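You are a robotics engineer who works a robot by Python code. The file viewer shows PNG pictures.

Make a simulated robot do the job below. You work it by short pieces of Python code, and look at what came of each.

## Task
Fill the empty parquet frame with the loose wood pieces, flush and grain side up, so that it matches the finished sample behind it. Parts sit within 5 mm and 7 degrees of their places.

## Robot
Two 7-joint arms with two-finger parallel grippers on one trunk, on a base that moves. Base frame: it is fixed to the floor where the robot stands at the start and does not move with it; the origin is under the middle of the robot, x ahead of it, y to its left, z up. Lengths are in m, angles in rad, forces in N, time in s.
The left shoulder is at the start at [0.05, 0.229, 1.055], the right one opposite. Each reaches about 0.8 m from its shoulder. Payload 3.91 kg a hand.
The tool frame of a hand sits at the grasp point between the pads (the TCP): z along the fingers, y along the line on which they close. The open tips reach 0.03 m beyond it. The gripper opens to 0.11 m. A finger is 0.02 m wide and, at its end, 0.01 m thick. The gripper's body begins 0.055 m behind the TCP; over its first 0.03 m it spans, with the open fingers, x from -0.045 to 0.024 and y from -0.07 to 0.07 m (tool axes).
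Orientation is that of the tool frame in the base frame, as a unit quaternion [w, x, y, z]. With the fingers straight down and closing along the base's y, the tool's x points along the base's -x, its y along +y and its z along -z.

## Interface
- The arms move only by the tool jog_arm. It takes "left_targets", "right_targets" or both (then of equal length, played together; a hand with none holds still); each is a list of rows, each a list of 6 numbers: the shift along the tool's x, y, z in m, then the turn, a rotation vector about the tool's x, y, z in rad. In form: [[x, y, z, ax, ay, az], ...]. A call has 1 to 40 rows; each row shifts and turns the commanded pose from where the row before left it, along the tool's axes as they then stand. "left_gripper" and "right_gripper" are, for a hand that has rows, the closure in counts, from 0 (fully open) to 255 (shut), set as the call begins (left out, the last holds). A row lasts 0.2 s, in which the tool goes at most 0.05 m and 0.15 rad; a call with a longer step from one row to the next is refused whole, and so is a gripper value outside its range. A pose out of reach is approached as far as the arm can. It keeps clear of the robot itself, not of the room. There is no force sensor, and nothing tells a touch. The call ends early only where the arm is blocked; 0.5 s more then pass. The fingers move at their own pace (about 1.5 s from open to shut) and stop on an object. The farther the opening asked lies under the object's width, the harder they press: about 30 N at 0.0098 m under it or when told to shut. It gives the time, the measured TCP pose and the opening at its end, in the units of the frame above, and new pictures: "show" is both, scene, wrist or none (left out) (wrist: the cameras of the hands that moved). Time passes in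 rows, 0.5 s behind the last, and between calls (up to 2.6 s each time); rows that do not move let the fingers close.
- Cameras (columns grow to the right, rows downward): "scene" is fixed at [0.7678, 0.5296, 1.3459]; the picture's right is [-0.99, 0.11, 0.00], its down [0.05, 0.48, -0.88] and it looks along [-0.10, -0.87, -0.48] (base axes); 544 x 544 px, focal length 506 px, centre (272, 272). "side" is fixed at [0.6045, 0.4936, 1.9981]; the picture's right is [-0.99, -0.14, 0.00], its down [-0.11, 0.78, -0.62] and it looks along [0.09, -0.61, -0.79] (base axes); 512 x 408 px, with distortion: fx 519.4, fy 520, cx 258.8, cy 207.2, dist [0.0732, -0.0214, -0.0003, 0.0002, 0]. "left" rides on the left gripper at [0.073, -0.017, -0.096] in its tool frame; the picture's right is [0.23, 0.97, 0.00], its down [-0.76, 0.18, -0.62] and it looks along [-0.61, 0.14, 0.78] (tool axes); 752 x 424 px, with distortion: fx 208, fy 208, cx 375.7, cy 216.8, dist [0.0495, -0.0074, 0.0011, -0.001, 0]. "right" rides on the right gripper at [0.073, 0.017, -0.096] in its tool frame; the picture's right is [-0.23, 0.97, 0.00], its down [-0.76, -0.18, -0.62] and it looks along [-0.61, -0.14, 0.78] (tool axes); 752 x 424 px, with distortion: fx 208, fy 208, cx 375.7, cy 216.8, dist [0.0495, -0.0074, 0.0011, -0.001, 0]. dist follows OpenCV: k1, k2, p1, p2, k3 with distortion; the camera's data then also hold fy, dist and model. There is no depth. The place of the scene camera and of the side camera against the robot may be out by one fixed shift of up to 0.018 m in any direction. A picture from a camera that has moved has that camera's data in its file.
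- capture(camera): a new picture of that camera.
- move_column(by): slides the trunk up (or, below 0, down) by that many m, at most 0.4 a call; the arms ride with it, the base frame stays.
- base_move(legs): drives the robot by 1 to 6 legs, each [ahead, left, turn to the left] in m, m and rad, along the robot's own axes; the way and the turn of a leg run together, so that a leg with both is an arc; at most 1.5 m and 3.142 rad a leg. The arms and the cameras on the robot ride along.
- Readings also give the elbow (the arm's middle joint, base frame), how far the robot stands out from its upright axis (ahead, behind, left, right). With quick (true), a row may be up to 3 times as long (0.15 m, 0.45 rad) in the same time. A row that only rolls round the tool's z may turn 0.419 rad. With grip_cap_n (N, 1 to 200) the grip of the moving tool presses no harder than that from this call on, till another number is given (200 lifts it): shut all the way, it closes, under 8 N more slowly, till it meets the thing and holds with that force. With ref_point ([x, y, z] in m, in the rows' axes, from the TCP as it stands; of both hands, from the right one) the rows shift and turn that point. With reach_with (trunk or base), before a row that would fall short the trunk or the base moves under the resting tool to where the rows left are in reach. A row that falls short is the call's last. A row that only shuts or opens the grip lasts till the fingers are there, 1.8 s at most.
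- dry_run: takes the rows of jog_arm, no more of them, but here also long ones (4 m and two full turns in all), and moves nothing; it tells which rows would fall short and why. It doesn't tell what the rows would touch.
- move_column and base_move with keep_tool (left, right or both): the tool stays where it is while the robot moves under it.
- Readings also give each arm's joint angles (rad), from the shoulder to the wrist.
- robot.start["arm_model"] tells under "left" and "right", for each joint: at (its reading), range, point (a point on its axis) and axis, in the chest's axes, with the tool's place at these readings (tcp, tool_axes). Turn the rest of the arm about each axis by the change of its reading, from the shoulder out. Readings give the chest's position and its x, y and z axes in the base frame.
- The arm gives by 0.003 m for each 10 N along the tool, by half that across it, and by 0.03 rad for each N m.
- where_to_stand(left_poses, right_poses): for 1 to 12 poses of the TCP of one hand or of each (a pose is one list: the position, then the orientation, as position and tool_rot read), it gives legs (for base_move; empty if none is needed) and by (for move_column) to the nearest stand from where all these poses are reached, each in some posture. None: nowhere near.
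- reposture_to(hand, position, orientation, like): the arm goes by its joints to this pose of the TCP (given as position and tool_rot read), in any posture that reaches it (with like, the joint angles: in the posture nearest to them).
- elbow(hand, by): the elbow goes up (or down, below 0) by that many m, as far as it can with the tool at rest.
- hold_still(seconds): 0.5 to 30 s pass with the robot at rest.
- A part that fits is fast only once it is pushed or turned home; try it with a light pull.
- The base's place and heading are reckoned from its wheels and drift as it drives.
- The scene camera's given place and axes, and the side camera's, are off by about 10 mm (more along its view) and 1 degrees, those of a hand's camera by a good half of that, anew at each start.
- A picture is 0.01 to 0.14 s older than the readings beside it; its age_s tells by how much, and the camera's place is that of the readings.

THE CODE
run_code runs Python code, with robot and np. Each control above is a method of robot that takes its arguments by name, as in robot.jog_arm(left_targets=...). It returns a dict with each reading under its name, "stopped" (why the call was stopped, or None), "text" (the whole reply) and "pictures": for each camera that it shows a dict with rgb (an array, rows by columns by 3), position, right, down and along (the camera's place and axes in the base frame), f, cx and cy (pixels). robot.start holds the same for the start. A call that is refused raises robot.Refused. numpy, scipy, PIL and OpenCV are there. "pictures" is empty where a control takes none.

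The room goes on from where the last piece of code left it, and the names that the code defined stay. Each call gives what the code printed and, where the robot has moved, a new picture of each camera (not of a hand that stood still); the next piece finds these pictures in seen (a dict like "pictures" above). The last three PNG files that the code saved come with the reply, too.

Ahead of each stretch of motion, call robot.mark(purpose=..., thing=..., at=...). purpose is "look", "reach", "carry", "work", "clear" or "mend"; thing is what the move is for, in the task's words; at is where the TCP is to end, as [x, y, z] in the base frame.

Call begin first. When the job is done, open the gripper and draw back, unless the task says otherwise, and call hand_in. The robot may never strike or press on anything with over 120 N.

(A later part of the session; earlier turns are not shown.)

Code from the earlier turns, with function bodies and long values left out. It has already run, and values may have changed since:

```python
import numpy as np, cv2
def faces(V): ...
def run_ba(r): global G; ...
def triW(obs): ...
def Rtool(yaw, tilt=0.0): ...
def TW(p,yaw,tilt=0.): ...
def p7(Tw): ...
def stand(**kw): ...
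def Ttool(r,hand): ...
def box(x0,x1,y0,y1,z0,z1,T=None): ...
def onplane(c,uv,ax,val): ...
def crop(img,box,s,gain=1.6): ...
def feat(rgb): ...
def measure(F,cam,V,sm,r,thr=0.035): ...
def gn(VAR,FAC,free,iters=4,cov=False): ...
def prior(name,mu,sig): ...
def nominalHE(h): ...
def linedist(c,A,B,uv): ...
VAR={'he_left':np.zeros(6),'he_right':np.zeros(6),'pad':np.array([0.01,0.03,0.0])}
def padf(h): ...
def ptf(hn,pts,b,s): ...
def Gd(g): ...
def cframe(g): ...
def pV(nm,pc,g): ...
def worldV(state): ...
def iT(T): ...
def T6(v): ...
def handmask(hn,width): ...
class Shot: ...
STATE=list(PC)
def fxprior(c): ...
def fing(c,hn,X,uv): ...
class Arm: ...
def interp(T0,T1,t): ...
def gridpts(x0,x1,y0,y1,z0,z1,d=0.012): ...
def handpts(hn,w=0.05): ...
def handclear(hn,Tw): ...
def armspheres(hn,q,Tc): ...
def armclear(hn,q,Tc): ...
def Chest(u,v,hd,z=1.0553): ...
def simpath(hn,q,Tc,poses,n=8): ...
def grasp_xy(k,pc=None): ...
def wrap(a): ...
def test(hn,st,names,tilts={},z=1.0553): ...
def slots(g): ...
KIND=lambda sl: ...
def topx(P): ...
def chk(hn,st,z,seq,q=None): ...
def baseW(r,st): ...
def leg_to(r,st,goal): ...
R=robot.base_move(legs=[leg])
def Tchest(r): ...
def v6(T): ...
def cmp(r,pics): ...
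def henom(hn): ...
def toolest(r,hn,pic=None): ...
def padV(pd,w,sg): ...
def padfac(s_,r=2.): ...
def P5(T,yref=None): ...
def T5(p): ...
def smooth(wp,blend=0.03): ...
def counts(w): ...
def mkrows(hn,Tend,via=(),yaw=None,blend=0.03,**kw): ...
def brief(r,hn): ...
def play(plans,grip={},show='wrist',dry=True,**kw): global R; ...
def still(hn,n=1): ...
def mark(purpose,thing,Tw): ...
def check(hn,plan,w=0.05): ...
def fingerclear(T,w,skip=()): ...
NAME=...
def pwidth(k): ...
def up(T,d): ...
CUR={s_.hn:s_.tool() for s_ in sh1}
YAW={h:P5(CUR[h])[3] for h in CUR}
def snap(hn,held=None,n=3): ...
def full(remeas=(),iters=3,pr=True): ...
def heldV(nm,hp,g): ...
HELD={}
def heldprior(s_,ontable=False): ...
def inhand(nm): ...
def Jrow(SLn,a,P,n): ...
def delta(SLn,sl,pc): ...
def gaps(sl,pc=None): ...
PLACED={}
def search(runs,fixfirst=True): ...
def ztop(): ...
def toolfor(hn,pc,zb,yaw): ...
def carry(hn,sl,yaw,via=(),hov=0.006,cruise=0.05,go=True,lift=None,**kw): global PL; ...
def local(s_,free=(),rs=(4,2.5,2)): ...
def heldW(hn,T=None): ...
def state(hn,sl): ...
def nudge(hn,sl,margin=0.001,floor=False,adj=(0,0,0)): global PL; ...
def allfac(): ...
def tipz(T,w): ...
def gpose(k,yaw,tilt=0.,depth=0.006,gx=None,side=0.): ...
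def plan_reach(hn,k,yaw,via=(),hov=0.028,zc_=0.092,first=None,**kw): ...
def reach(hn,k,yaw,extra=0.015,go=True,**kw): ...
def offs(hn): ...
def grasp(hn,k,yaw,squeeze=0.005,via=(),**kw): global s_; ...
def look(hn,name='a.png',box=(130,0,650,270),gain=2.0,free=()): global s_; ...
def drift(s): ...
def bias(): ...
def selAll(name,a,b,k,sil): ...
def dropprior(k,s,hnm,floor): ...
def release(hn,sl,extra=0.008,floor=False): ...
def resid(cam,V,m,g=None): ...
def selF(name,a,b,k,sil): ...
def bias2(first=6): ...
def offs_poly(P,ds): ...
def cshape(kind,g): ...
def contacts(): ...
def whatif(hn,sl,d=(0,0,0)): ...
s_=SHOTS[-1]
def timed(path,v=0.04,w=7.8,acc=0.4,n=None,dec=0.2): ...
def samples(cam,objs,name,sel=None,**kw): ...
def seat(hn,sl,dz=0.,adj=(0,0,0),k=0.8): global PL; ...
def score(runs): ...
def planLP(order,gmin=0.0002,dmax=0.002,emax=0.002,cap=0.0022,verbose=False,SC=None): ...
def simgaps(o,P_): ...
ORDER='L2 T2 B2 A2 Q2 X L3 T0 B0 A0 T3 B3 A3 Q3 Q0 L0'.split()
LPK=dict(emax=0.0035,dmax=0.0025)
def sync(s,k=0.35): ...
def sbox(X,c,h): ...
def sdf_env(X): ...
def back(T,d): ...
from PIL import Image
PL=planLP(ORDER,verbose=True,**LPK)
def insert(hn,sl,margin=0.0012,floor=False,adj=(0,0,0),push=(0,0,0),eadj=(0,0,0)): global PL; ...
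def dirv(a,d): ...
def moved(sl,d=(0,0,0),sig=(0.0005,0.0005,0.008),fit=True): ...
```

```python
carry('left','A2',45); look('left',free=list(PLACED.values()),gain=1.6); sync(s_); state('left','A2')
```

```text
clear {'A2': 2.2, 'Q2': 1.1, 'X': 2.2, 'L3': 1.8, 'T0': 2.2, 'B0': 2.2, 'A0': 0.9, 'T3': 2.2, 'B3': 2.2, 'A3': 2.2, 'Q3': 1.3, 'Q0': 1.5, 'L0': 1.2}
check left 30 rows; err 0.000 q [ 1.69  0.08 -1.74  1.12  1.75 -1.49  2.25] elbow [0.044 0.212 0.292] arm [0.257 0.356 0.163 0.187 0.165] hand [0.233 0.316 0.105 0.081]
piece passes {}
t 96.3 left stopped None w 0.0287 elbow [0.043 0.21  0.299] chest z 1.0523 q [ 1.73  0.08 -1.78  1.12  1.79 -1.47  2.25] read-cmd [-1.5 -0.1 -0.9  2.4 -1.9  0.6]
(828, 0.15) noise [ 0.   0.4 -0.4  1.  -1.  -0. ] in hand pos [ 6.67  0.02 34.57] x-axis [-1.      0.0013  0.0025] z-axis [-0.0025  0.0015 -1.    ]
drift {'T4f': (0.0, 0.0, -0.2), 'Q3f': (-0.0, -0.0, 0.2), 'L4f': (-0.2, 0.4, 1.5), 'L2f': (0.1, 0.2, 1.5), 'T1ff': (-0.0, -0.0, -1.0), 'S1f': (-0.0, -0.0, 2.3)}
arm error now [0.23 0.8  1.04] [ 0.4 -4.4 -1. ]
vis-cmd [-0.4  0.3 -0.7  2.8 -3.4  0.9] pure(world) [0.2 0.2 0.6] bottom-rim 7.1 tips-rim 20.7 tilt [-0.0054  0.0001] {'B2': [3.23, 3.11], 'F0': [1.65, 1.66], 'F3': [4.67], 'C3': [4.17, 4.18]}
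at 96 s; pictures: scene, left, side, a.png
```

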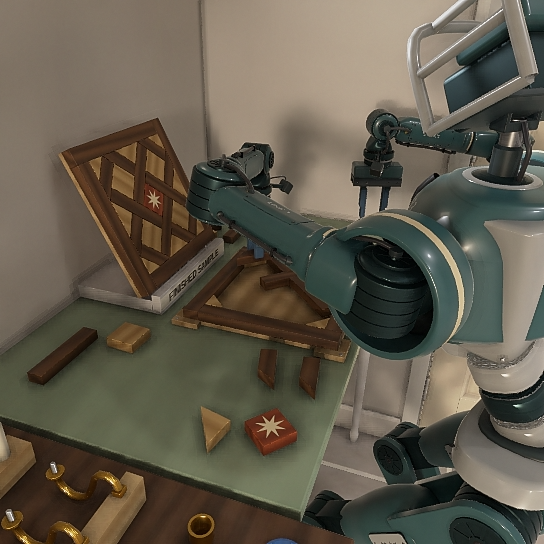

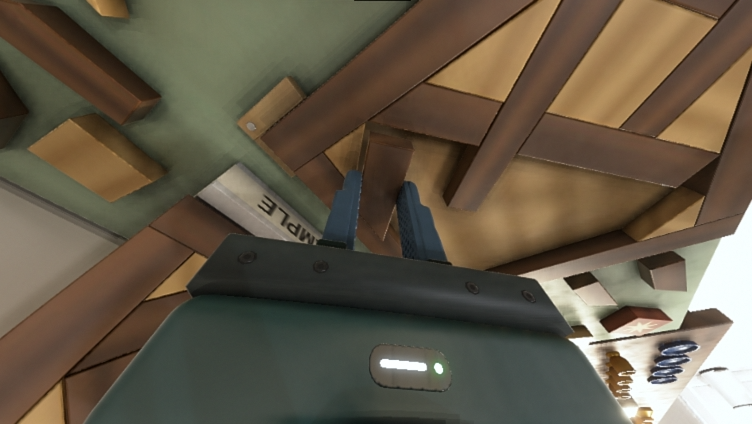

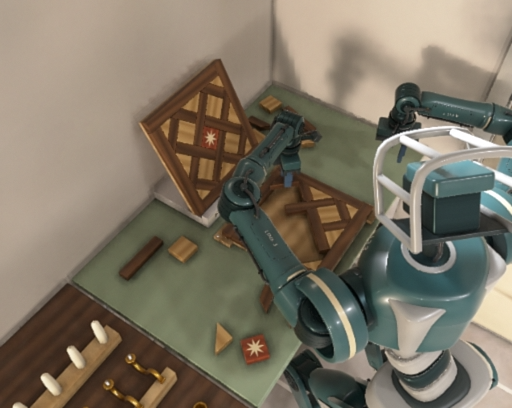

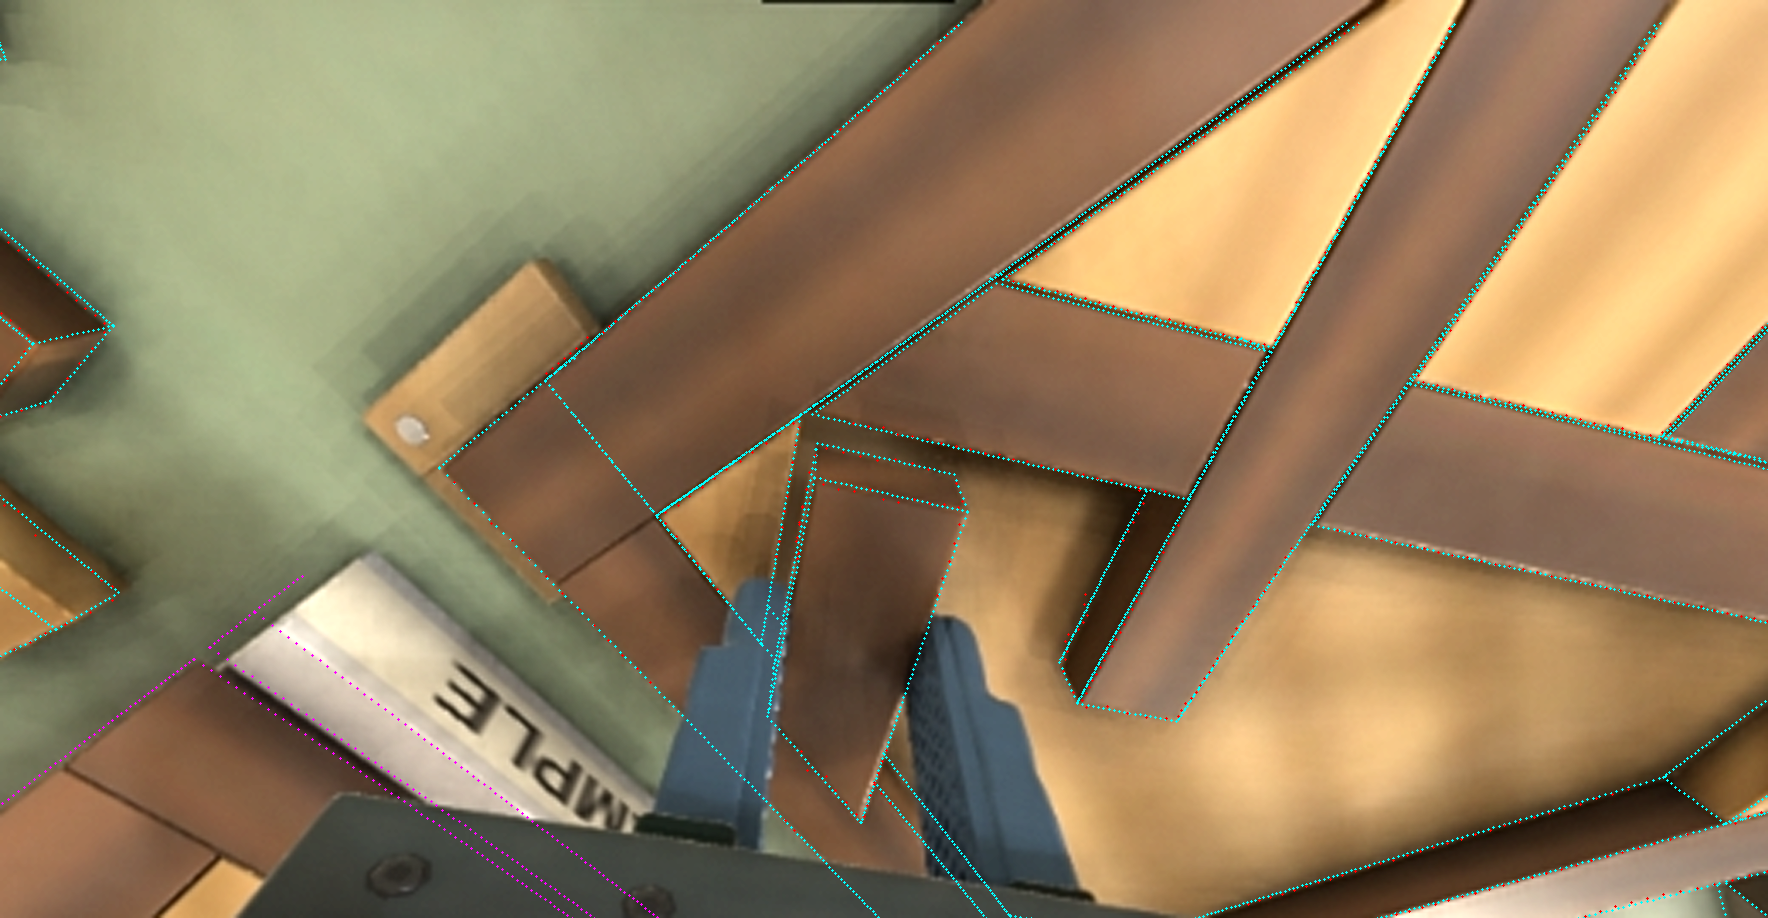

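```python
insert('left','A2',margin=0.0015,push=dirv(-45,0.0003))
look('left',free=[]); state('left','A2'); whatif('left','A2')
```

```text
clear {'A2': 2.2, 'Q2': 1.2, 'X': 2.2, 'L3': 1.8, 'T0': 2.2, 'B0': 2.2, 'A0': 0.9, 'T3': 2.2, 'B3': 2.2, 'A3': 2.2, 'Q3': 1.3, 'Q0': 1.4, 'L0': 1.2}
now {'B2': [2.73, 2.64], 'F0': [1.83, 1.88], 'F3': [4.13], 'C3': [3.89, 3.95]} 
entry {'B2': [2.33, 2.2], 'F0': [2.2, 2.2], 'F3': [3.93], 'C3': [4.04, 4.04]} 
final {'B2': [1.32, 1.19], 'F0': [-0.01, -0.01], 'F3': [0.29], 'C3': [-0.1, -0.1]} drop 0.0080
t 97.6 left stopped None w 0.0287 elbow [0.04  0.208 0.289] chest z 1.0523 q [ 1.69  0.07 -1.78  1.1   1.77 -1.44  2.24] read-cmd [ 0.1  0.5 -1.6  3.3 -1.8  0.5]
(715, 0.14) noise [-0.2  0.5  0.4  0.9 -1.2 -0.3] in hand pos [ 6.7   0.01 34.54] x-axis [-1.      0.0021  0.002 ] z-axis [-0.002   0.0017 -1.    ]
drift {'T4f': (-0.2, 0.2, 1.5), 'Q3f': (-0.0, -0.1, 0.3), 'L4f': (-0.2, 0.4, 1.1), 'L2f': (-0.4, 0.1, -10.7), 'T1ff': (-0.0, -0.0, -0.8), 'S1f': (-0.0, -0.0, -0.2)}
vis-cmd [ 0.1  0.8 -1.2  4.1 -3.8  0.4] pure(world) [-0.5  0.2  1.1] bottom-rim -10.9 tips-rim 2.6 tilt [-0.006   0.0001] {'B2': [1.32, 1.2], 'F0': [0.47, 0.48], 'F3': [0.78], 'C3': [0.58, 0.6]}
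offset [0.1 0.2 0.3] clear {'Q2': 1.0, 'X': 2.2, 'L3': 1.8, 'T0': 2.2, 'B0': 2.2, 'A0': 0.9, 'T3': 2.2, 'B3': 2.2, 'A3': 2.2, 'Q3': 1.3, 'Q0': 1.4, 'L0': 1.2}
at 98 s; pictures: scene, left, side, a.png
```

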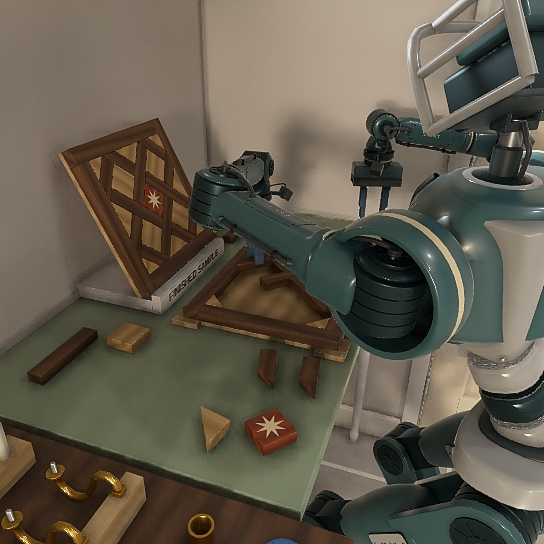

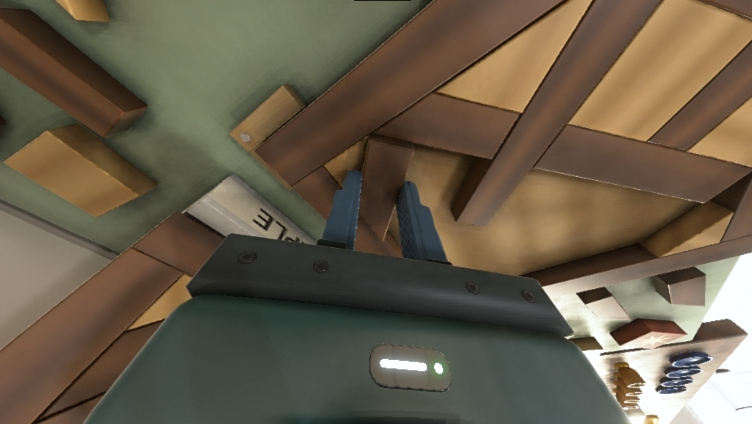

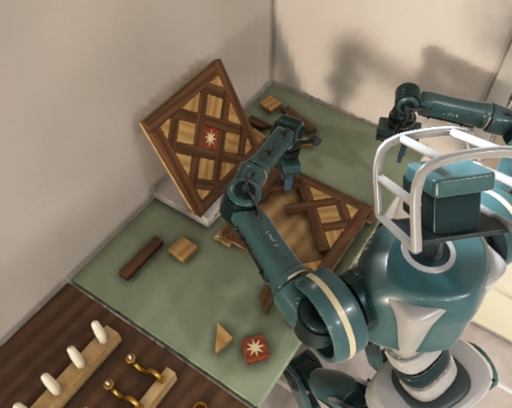

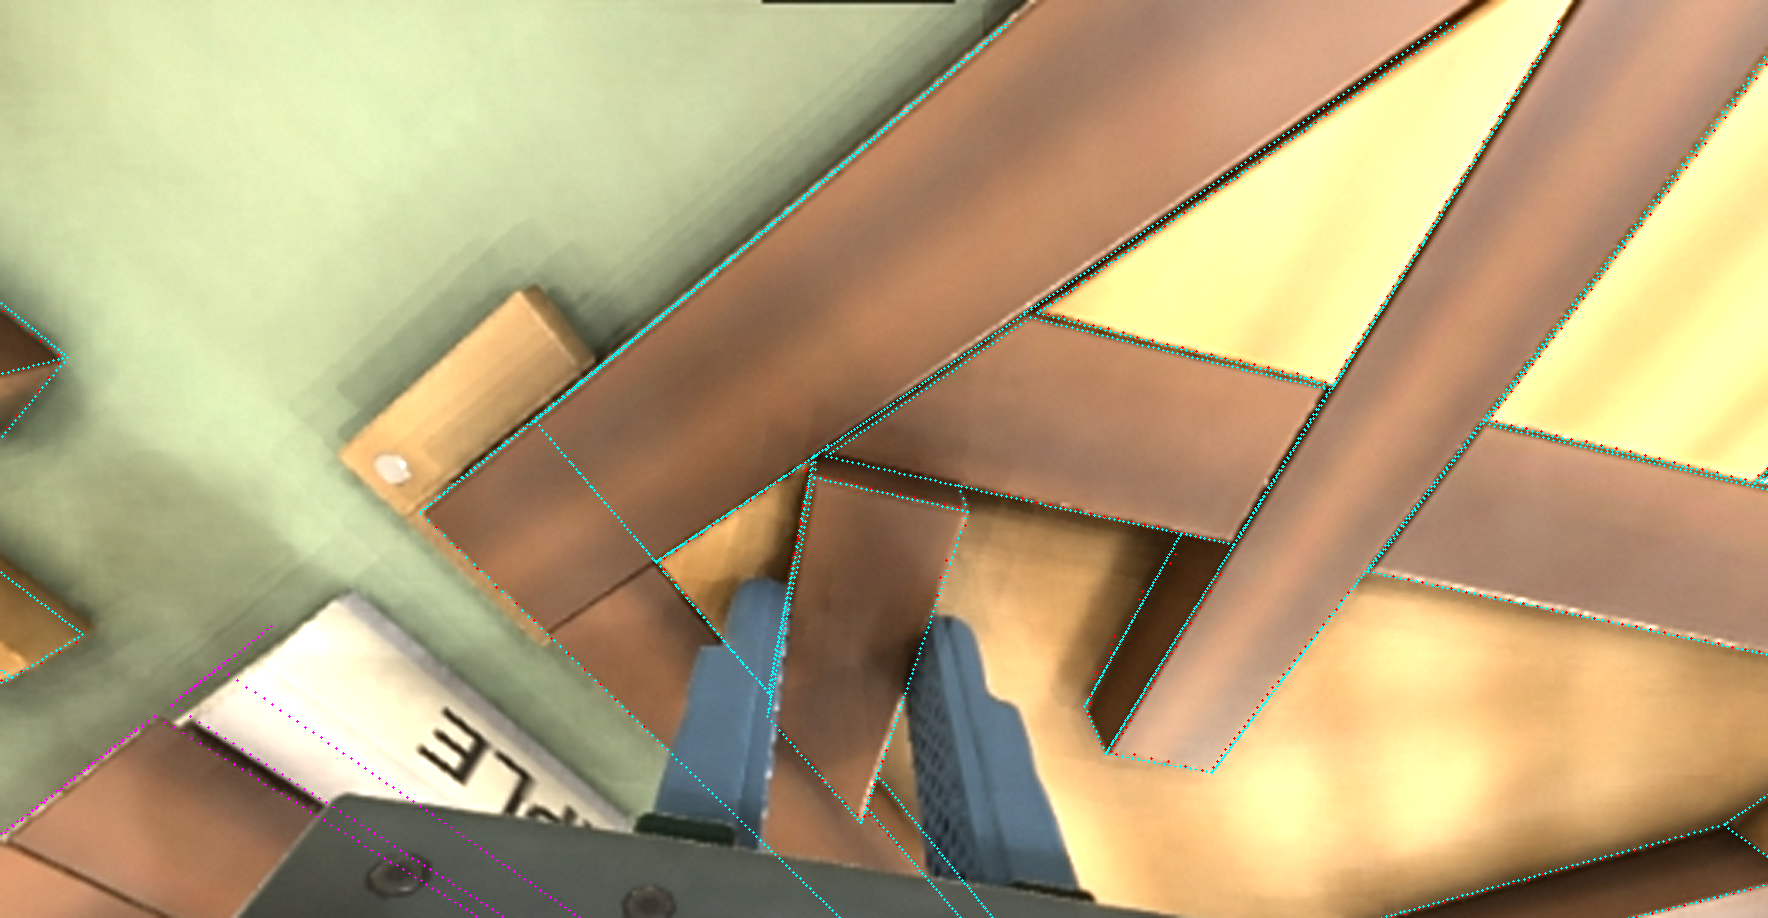

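```python
sync(s_); seat('left','A2',dz=0.0012,adj=dirv(-45,0.0003),k=1.0)
```

```text
arm error now [-0.31  0.62  1.23] [ 0.2 -4.7 -0.3]
clear {'A2': 2.2, 'Q2': 1.2, 'X': 2.2, 'L3': 1.8, 'T0': 2.2, 'B0': 2.2, 'A0': 0.9, 'T3': 2.2, 'B3': 2.2, 'A3': 2.2, 'Q3': 1.3, 'Q0': 1.4, 'L0': 1.2}
seat [ 0.  -0.7  1.2  0.   0.   0.2] {'B2': [1.32, 1.19], 'F0': [-0.01, -0.01], 'F3': [0.29], 'C3': [-0.1, -0.1]}
t 98.0 left stopped None w 0.0287 elbow [0.044 0.208 0.285] chest z 1.0523 q [ 1.69  0.06 -1.78  1.09  1.77 -1.45  2.24] read-cmd [ 0.1  0.9 -1.  -0.2 -1.8 -0.1]
(718, 0.14) noise [-0.1 -0.3  0.2  1.3 -1.3 -0.4] in hand pos [ 6.71  0.02 34.51] x-axis [-1.      0.0025  0.0016] z-axis [-0.0016  0.0017 -1.    ]
drift {'T4f': (-0.2, 0.2, 3.2), 'Q3f': (-0.0, -0.0, 1.5), 'L4f': (-0.2, 0.3, 1.0), 'L2f': (-0.3, 0.2, -9.6), 'T1ff': (-0.0, -0.0, 1.5), 'S1f': (-0.0, -0.0, -0.6)}
vis-cmd [-0.   0.7 -0.9  1.1 -3.2 -0.2] pure(world) [-0.7  0.3  1.2] bottom-rim -12.0 tips-rim 1.6 tilt [-0.0047 -0.0015] {'B2': [1.26, 1.17], 'F0': [0.24, 0.29], 'F3': [0.45], 'C3': [0.16, 0.23]}
offset [ 0.4 -0.2  1.1] clear {'Q2': 1.1, 'X': 2.2, 'L3': 1.9, 'T0': 2.2, 'B0': 2.2, 'A0': 0.9, 'T3': 2.2, 'B3': 2.2, 'A3': 2.2, 'Q3': 1.3, 'Q0': 1.4, 'L0': 1.2}
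at 98 s; pictures: scene, side, a.png
```

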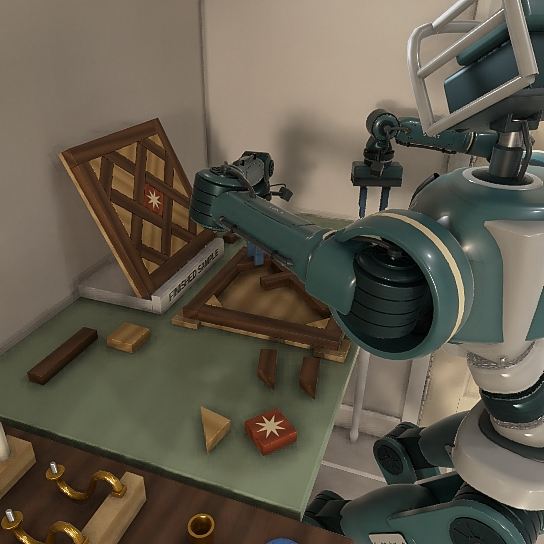

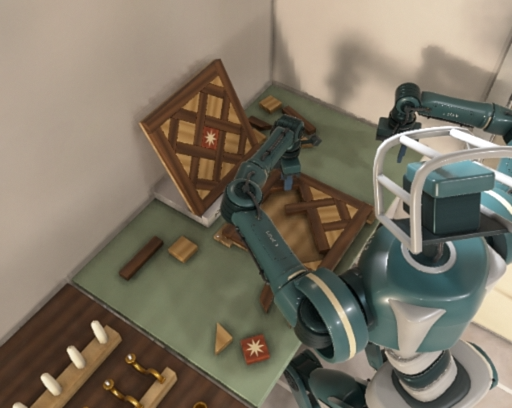

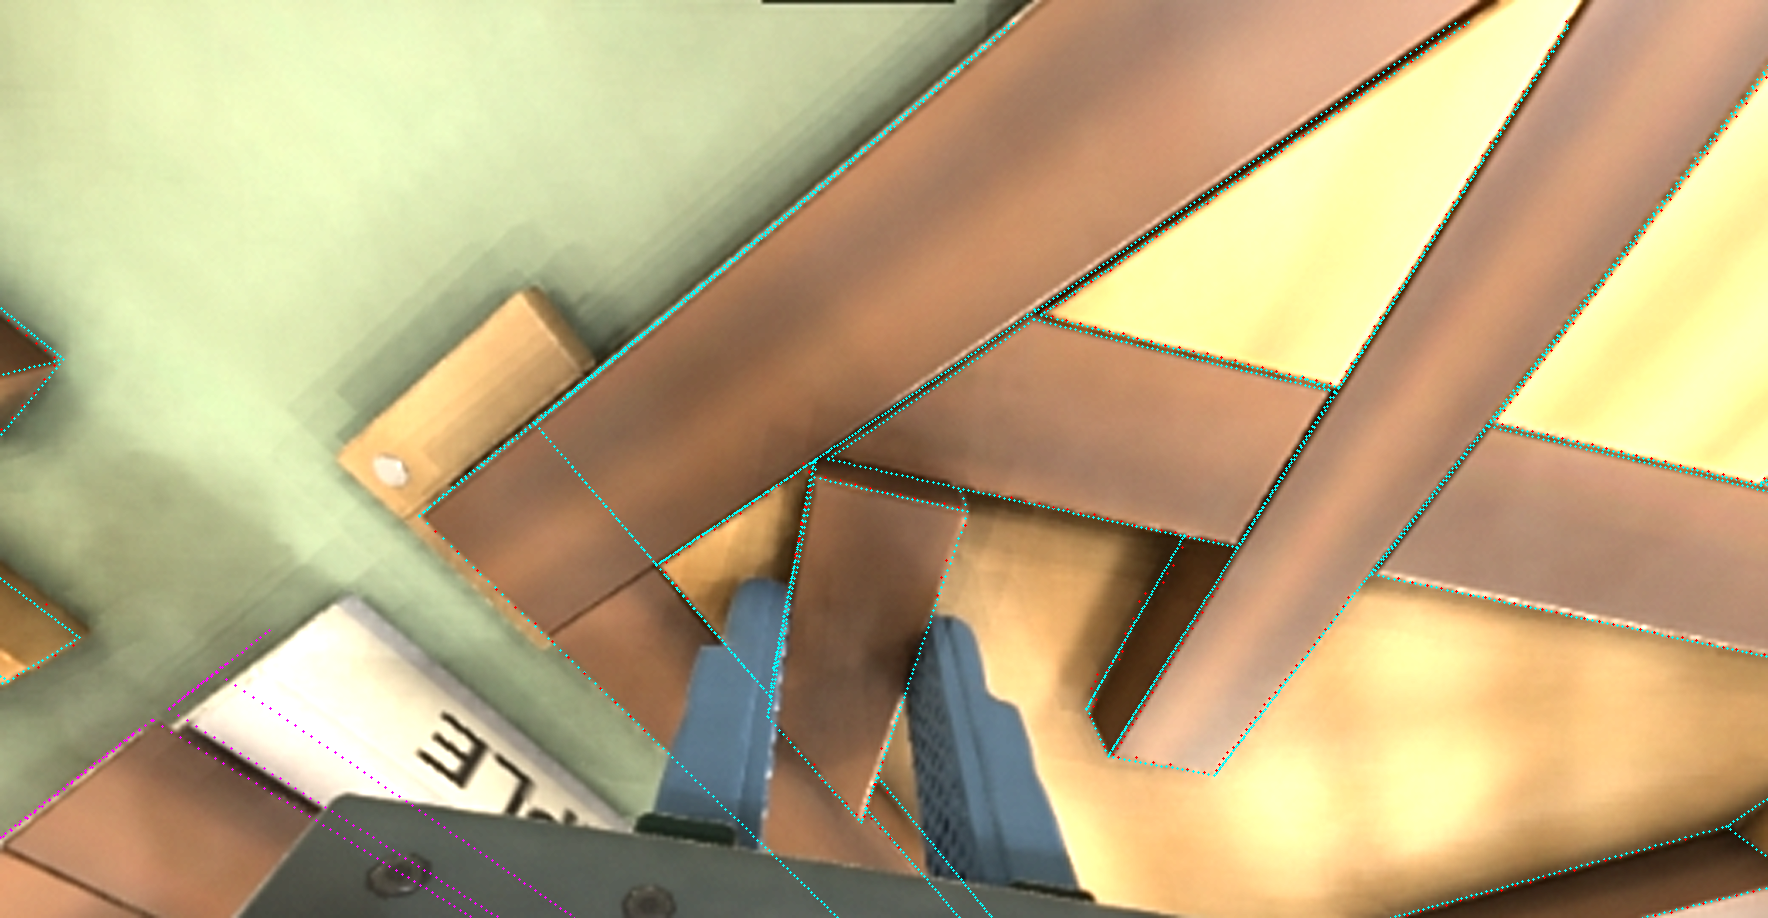

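```python
sync(s_); release('left','A2',0.008)
print(VAR['Q1'],np.degrees(VAR['Q1'][2]))
pl=reach('left','Q1',-4,go=False)
```

```text
arm error now [-0.42  0.6   1.  ] [ 1.7 -2.4  0.4]
t 98.8 left stopped None w 0.0366 elbow [0.043 0.208 0.286] chest z 1.0523 q [ 1.69  0.06 -1.78  1.09  1.77 -1.45  2.23] read-cmd [ 0.2 -1.2  0.3 -1.5 -1.1 -0.2]
(697, 0.14) noise [ 0.1  0.6 -0.7  0.7 -0.1 -0.1] 
drift {'T4f': (-0.2, 0.2, 3.9), 'Q3f': (-0.0, -0.0, -0.3), 'L4f': (-0.2, 0.3, 1.0), 'L2f': (-0.3, 0.1, -9.6), 'T1ff': (0.0, -0.0, 1.6), 'S1f': (-0.0, -0.0, 1.8), 'S2f': (-0.0, 0.0, 2.6)}
moved [-0.2  0.2  6. ] {'B2': [1.17, 1.26], 'F0': [0.51, 0.81], 'F3': [0.61], 'C3': [0.3, 0.69]}
arm error now [ 0.23 -0.04  0.22] [ 1.8 -0.4  0. ]
[ 0.21349192  0.25046149 -1.63697146] -93.79155571344326
check left 12 rows; err 0.000 q [ 1.76  1.02 -1.81  1.58  1.67 -1.5   0.93] elbow [0.034 0.491 0.282] arm [0.137 0.352 0.085 0.181 0.177] hand [0.144 0.312 0.03  0.036]
fingers {'Q1': 0.0075}
at 99 s; pictures: scene, left, side, b.png
```

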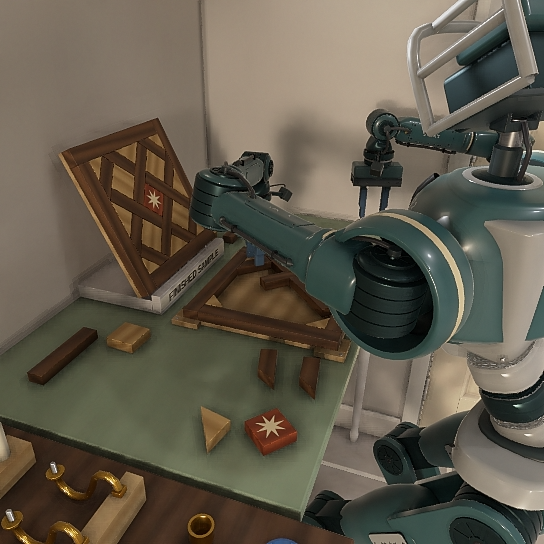

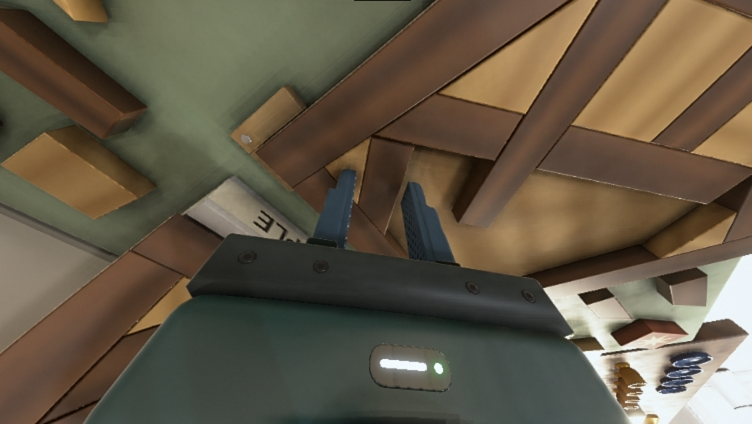

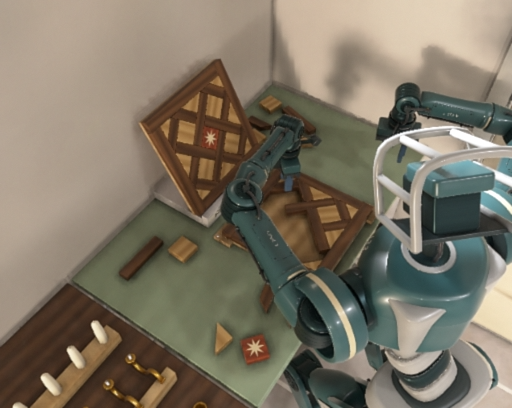

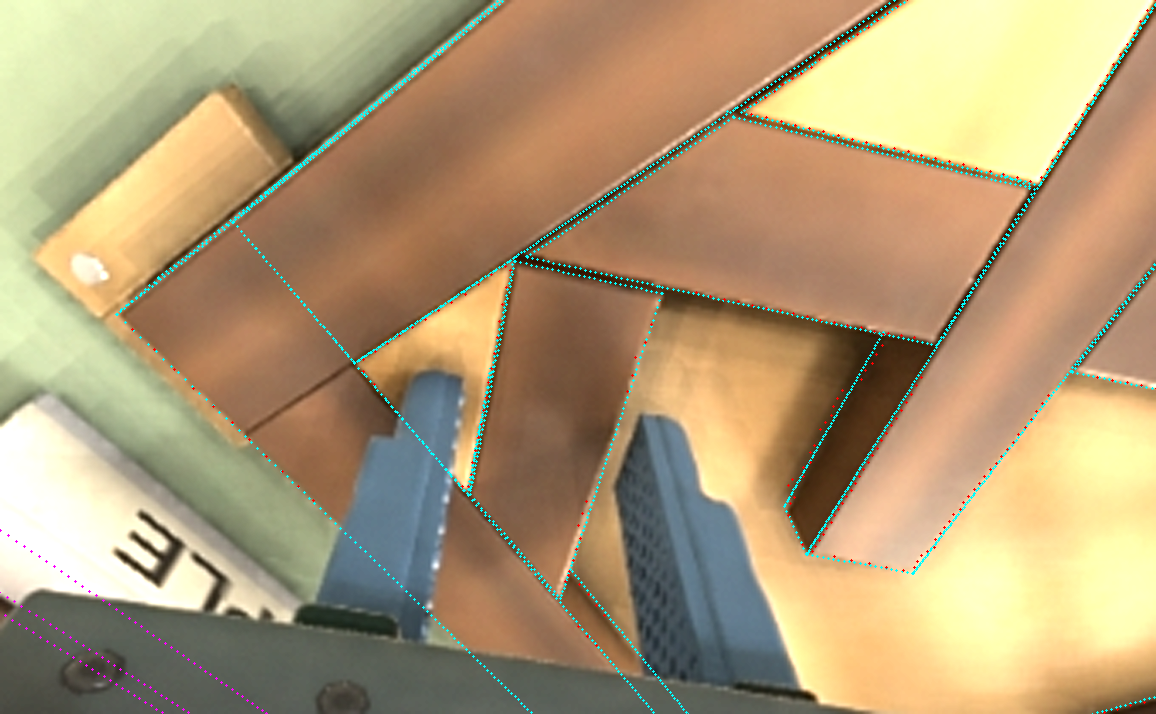

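```python
reach('left','Q1',-4); look('left',free=['Q1'])
```

```text
check left 12 rows; err 0.000 q [ 1.76  1.02 -1.81  1.58  1.67 -1.5   0.93] elbow [0.034 0.491 0.282] arm [0.137 0.352 0.085 0.181 0.177] hand [0.144 0.312 0.03  0.036]
fingers {'Q1': 0.0075}
t 101.5 left stopped None w 0.0705 elbow [0.034 0.492 0.283] chest z 1.0558 q [ 1.73  1.01 -1.78  1.57  1.66 -1.5   0.93] read-cmd [-0.7 -0.3  0.5 -2.7  4.3  0.4]
(164, 0.14) noise [ 0.5  0.1  0.  -0.8 -0.3  0.8]
at 102 s; pictures: scene, left, side, a.png
```

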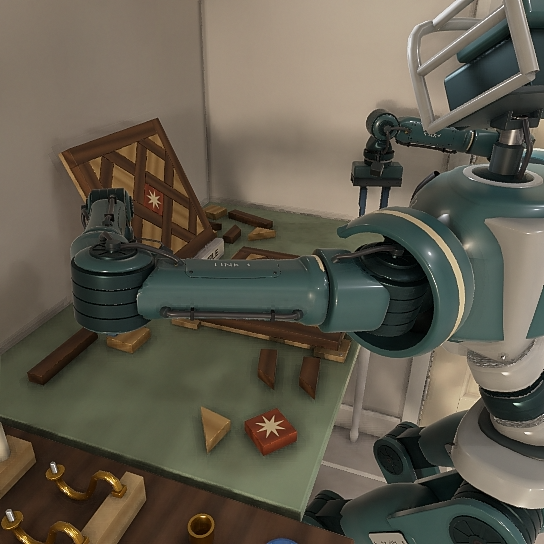

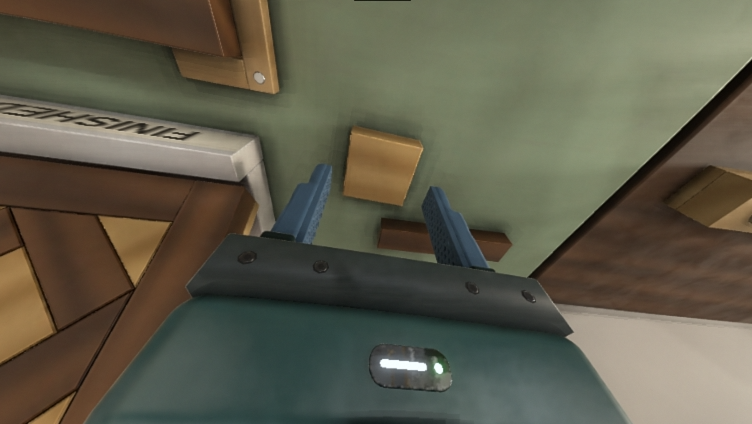

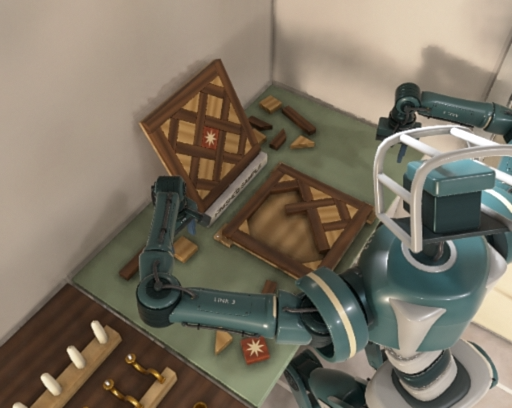

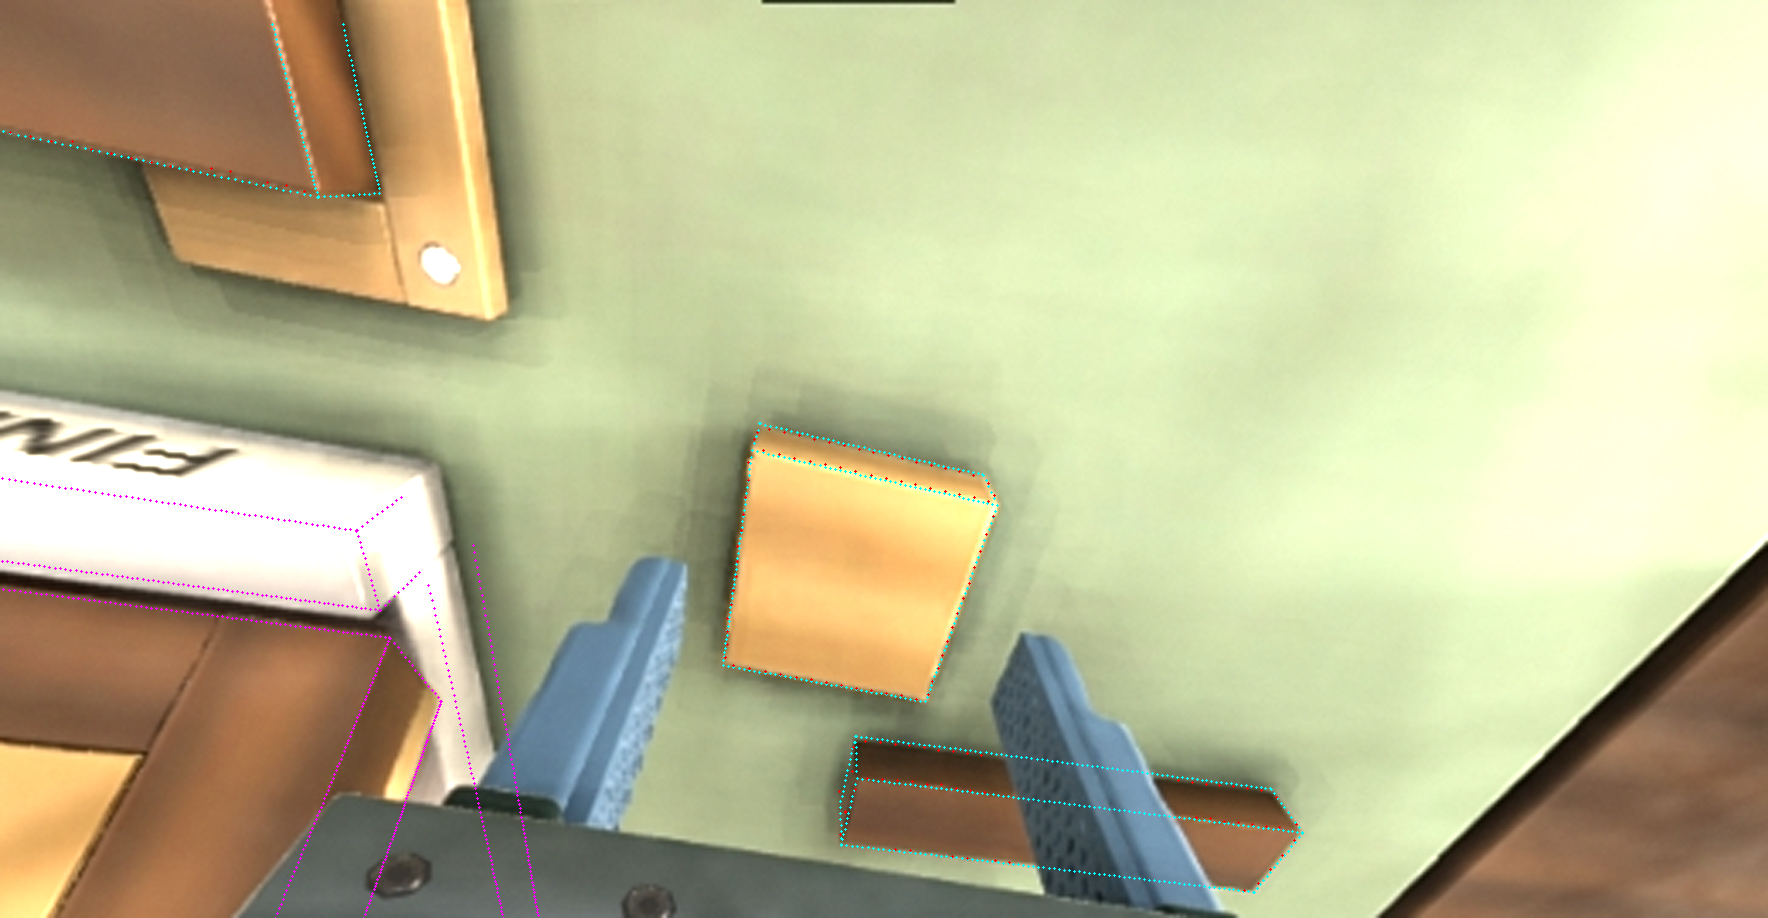

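```python
grasp('left','Q1',-4)
pl=carry('left','Q2',45,hov=0.003,go=False)
```

```text
arm error now [ 0.14 -0.26 -0.18] [ 4.   2.9 -0.6]
fingers {'Q1': 0.0077}
t 102.6 left stopped None w 0.0705 elbow [0.035 0.488 0.274] chest z 1.0554 q [ 1.71  1.01 -1.83  1.57  1.65 -1.44  0.93] read-cmd [-0.2  0.4 -0.7 -3.3  3.   0. ]
t 103.1 left stopped None w 0.0544 elbow [0.035 0.488 0.274] chest z 1.0554 q [ 1.71  1.01 -1.83  1.57  1.65 -1.44  0.93] read-cmd [-0.2  0.4 -0.4 -3.6  3.7  0. ]
(117, 0.07) in hand pos [ 0.06  0.03 34.69] x-axis [-0.0001 -1.     -0.0028] z-axis [ 0.0029  0.0028 -1.    ] width 0.0552
arm error now [0.02 0.1  0.3 ] [ 3.4  2.4 -1.1]
clear {'Q2': 0.9, 'X': 2.2, 'L3': 1.9, 'T0': 2.2, 'B0': 2.2, 'A0': 0.9, 'T3': 2.2, 'B3': 2.2, 'A3': 2.2, 'Q3': 1.3, 'Q0': 1.4, 'L0': 1.2}
check left 14 rows; err 0.000 q [ 1.74  0.17 -1.77  1.35  1.77 -1.44  2.39] elbow [0.052 0.238 0.302] arm [0.137 0.379 0.085 0.17  0.164] hand [0.144 0.339 0.037 0.04 ]
piece passes {'_lip': 0.006}
at 103 s; pictures: scene, left, side, b.png
```

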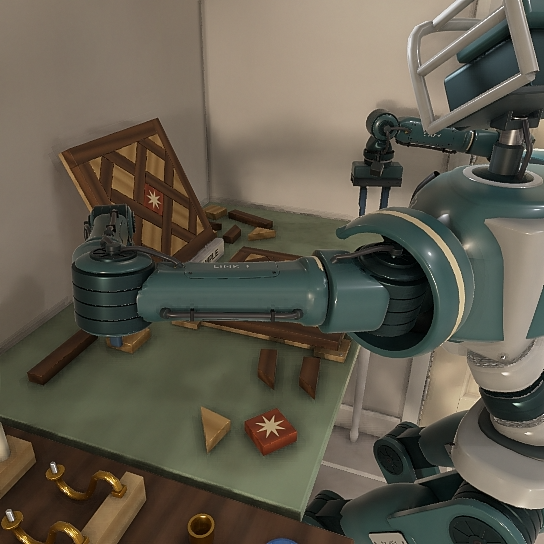

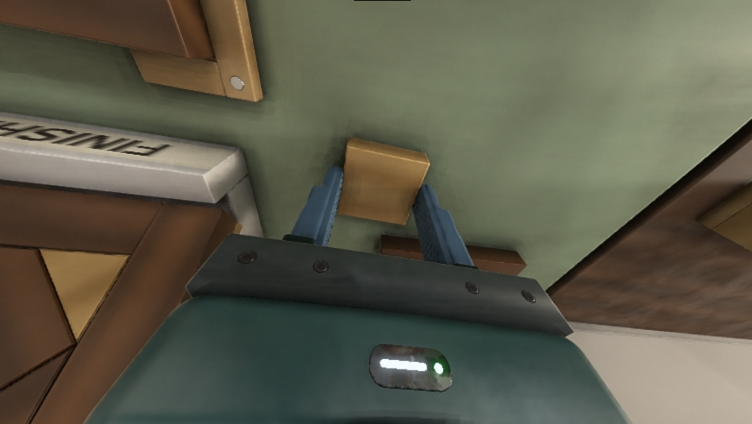

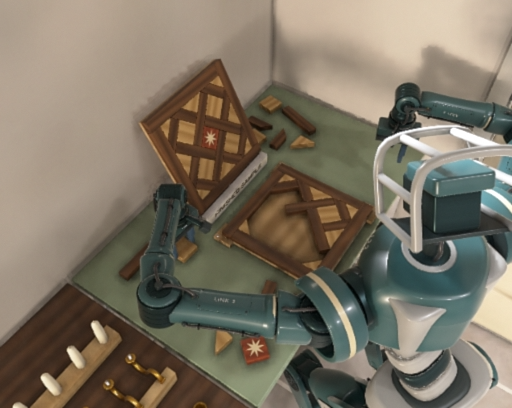

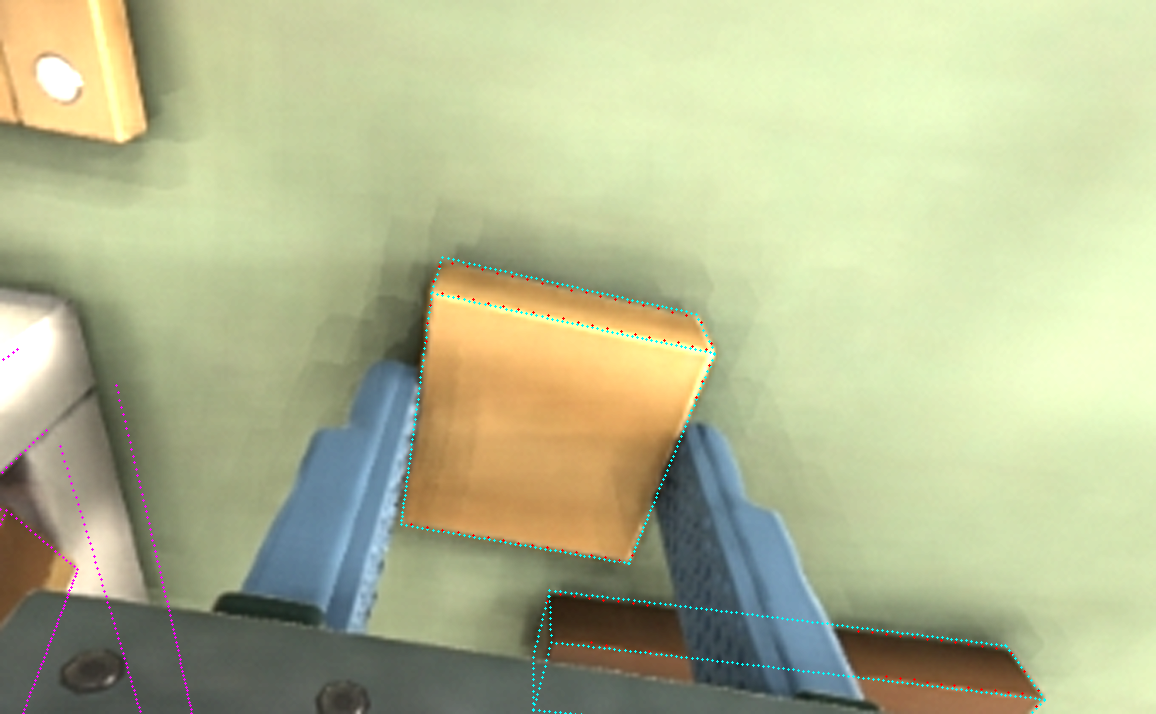

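```python
from scipy.optimize import minimize
def entry(sl):
    global PL
    PL=planLP(ORDER,**LPK); pc,en=PL[sl]
    def cost(e):
        g=np.concatenate([np.array(v,float) for v in gaps(sl,pc+np.r_[e*1e-3,0]).values()])
        return np.log(np.exp(-g/0.5).sum())+0.004*(e@e)
    best=min(((cost(e),tuple(e)) for e in [np.array([a,b]) for a in np.arange(-4,4.1,0.5) for b in np.arange(-4,4.1,0.5)]))
    e=np.array(best[1])
    for st in (0.25,0.1,0.04):
        e=np.array(min((cost(e+np.array([a,b])*st),tuple(e+np.array([a,b])*st)) for a in range(-2,3) for b in range(-2,3))[1])
    PL[sl]=(pc,e*1e-3); return PL[sl]
def carry(hn,sl,yaw,via=(),hov=0.006,cruise=0.05,go=True,lift=None,**kw):
    pc,en=entry(sl); Th=toolfor(hn,pc+np.r_[en,0],ztop()+hov,yaw); print('entry',gaps(sl,pc+np.r_[en,0]))
    p0=P5(CUR[hn],YAW[hn]); p1=P5(Th,yaw)
    v0=p0+[0,0,cruise,0,0] if lift is None else lift; v1=p1+[0,0,cruise-ztop()-hov+0.004,0,0]
    pl=mkrows(hn,Th,via=[v0]+list(via)+[v1],yaw=yaw,blend=0.022,**kw); check(hn,pl,R[hn+'_width'])
    nm=HELD[hn]; Vh=heldV(nm,VAR[nm],VAR['G']); n=len(Vh)//2; X=np.concatenate([Vh[n+i]+np.linspace(0,1,8)[:,None]*(Vh[n+(i+1)%n]-Vh[n+i]) for i in range(n)]); mn={}
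    for T in pl[1][:-2]:
        for k,V in worldV(STATE).items():
            N,D=faces(V); mn[k]=min(mn.get(k,9),((X@T[:3,:3].T+T[:3,3])@N.T-D).max(1).min())
    print('piece passes',{k:round(float(v),3) for k,v in mn.items() if v<0.012})
    if not go: return pl
    mark('carry',NAME[nm[0]],up(Th,-0.016)); play({hn:pl})
def insert(hn,sl,margin=0.0012,floor=False,adj=(0,0,0),push=(0,0,0),eadj=(0,0,0)):
    pc,en=entry(sl); pe=pc+np.r_[en,0]+np.array(eadj); pc=pc+np.array(adj); y=YAW[hn]; nm=HELD[hn]; pf=pc+np.array(push)
    Tf=toolfor(hn,pf,VAR['G'][4]+0.0004,y)
    if not floor: Tf=up(Tf,max(0,ztop()+margin-tipz(Tf,R[hn+'_width'])))
    zb=heldW(hn,Tf)[1]; z0=heldW(hn)[1]
    Ts=[toolfor(hn,pe,max(ztop()+0.002,z0-0.003),y),toolfor(hn,pe,ztop()-0.002,y),toolfor(hn,pe*0.7+pc*0.3,(ztop()-0.002+zb)/2-0.001,y),Tf]
    if zb<ztop()-0.014 or np.abs(push).max()>0: Ts.insert(3,toolfor(hn,pc,zb+(0.003 if zb<ztop()-0.014 else 0.0012),y))
    print('now',gaps(sl,heldW(hn)[0]),'\nentry',gaps(sl,pe),'\nfinal',gaps(sl,pf),'drop %.4f'%(zb-VAR['G'][4]))
    rows=[[float(x) for x in v6(iT(a)@b)] for a,b in zip([CUR[hn]]+Ts,Ts)]
    mark('carry',NAME[nm[0]],Tf); play({hn:(rows,Ts,P5(Tf,y)[3])},show=None)
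print(P5(CUR['left'],YAW['left']))
pl=carry('left','Q2',45,hov=0.003,via=[[0.14,0.18,0.098,10,0]],go=False)
```

```text
[ 0.21346747  0.25057411  0.04459363 -3.73545877 -0.02954812]
clear {'Q2': 0.9, 'X': 2.2, 'L3': 1.9, 'T0': 2.2, 'B0': 2.2, 'A0': 0.9, 'T3': 2.2, 'B3': 2.2, 'A3': 2.2, 'Q3': 1.3, 'Q0': 1.4, 'L0': 1.2}
entry {'A2': [0.87, 1.27], 'B2': [2.94, 3.18], 'L2': [1.01, 0.9]}
check left 14 rows; err 0.000 q [ 1.73  0.18 -1.77  1.36  1.77 -1.44  2.39] elbow [0.053 0.239 0.302] arm [0.137 0.381 0.085 0.17  0.165] hand [0.144 0.34  0.042 0.047]
piece passes {}
at 103 s; pictures: none, as the robot has not moved
```

```python
carry('left','Q2',45,hov=0.003,via=[[0.14,0.18,0.098,10,0]]); look('left',free=list(PLACED.values()),gain=1.6); sync(s_); state('left','Q2')
Image.fromarray(crop(s_.p['rgb'],(290,90,490,260),7,2.0)).save('c.png')
```

```text
clear {'Q2': 0.9, 'X': 2.2, 'L3': 1.9, 'T0': 2.2, 'B0': 2.2, 'A0': 0.9, 'T3': 2.2, 'B3': 2.2, 'A3': 2.2, 'Q3': 1.3, 'Q0': 1.4, 'L0': 1.2}
entry {'A2': [0.87, 1.27], 'B2': [2.94, 3.18], 'L2': [1.01, 0.9]}
check left 14 rows; err 0.000 q [ 1.73  0.18 -1.77  1.36  1.77 -1.44  2.39] elbow [0.053 0.239 0.302] arm [0.137 0.381 0.085 0.17  0.165] hand [0.144 0.34  0.042 0.047]
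piece passes {}
t 106.3 left stopped None w 0.0545 elbow [0.052 0.238 0.303] chest z 1.0545 q [ 1.74  0.18 -1.78  1.35  1.78 -1.43  2.38] read-cmd [-1.  -1.6  0.5  3.7  0.6  2.8]
(753, 0.11) noise [ 0.5  0.2  0.1 -1.   0.4 -0.9] in hand pos [ 0.05 -0.01 34.67] x-axis [-0.0004 -1.     -0.0029] z-axis [ 0.0031  0.0029 -1.    ]
drift {'T4f': (0.0, 0.0, 0.3), 'Q3f': (-0.1, -0.0, -1.3), 'L4f': (-0.1, 0.1, 0.1), 'L2f': (-0.1, 0.1, -4.7), 'T1ff': (0.0, 0.0, -1.6)}
arm error now [ 0.73 -0.57 -0.36] [-2.  -1.  -2.4]
vis-cmd [-0.1 -0.5  0.2  2.1  0.7  2.4] pure(world) [ 0.7 -0.9 -0.2] bottom-rim 2.4 tips-rim 16.1 tilt [-0.0018  0.0021] {'A2': [-0.38, 0.11], 'B2': [2.99, 3.35], 'L2': [2.15, 2.1]}
at 106 s; pictures: scene, left, side, a.png, c.png
```

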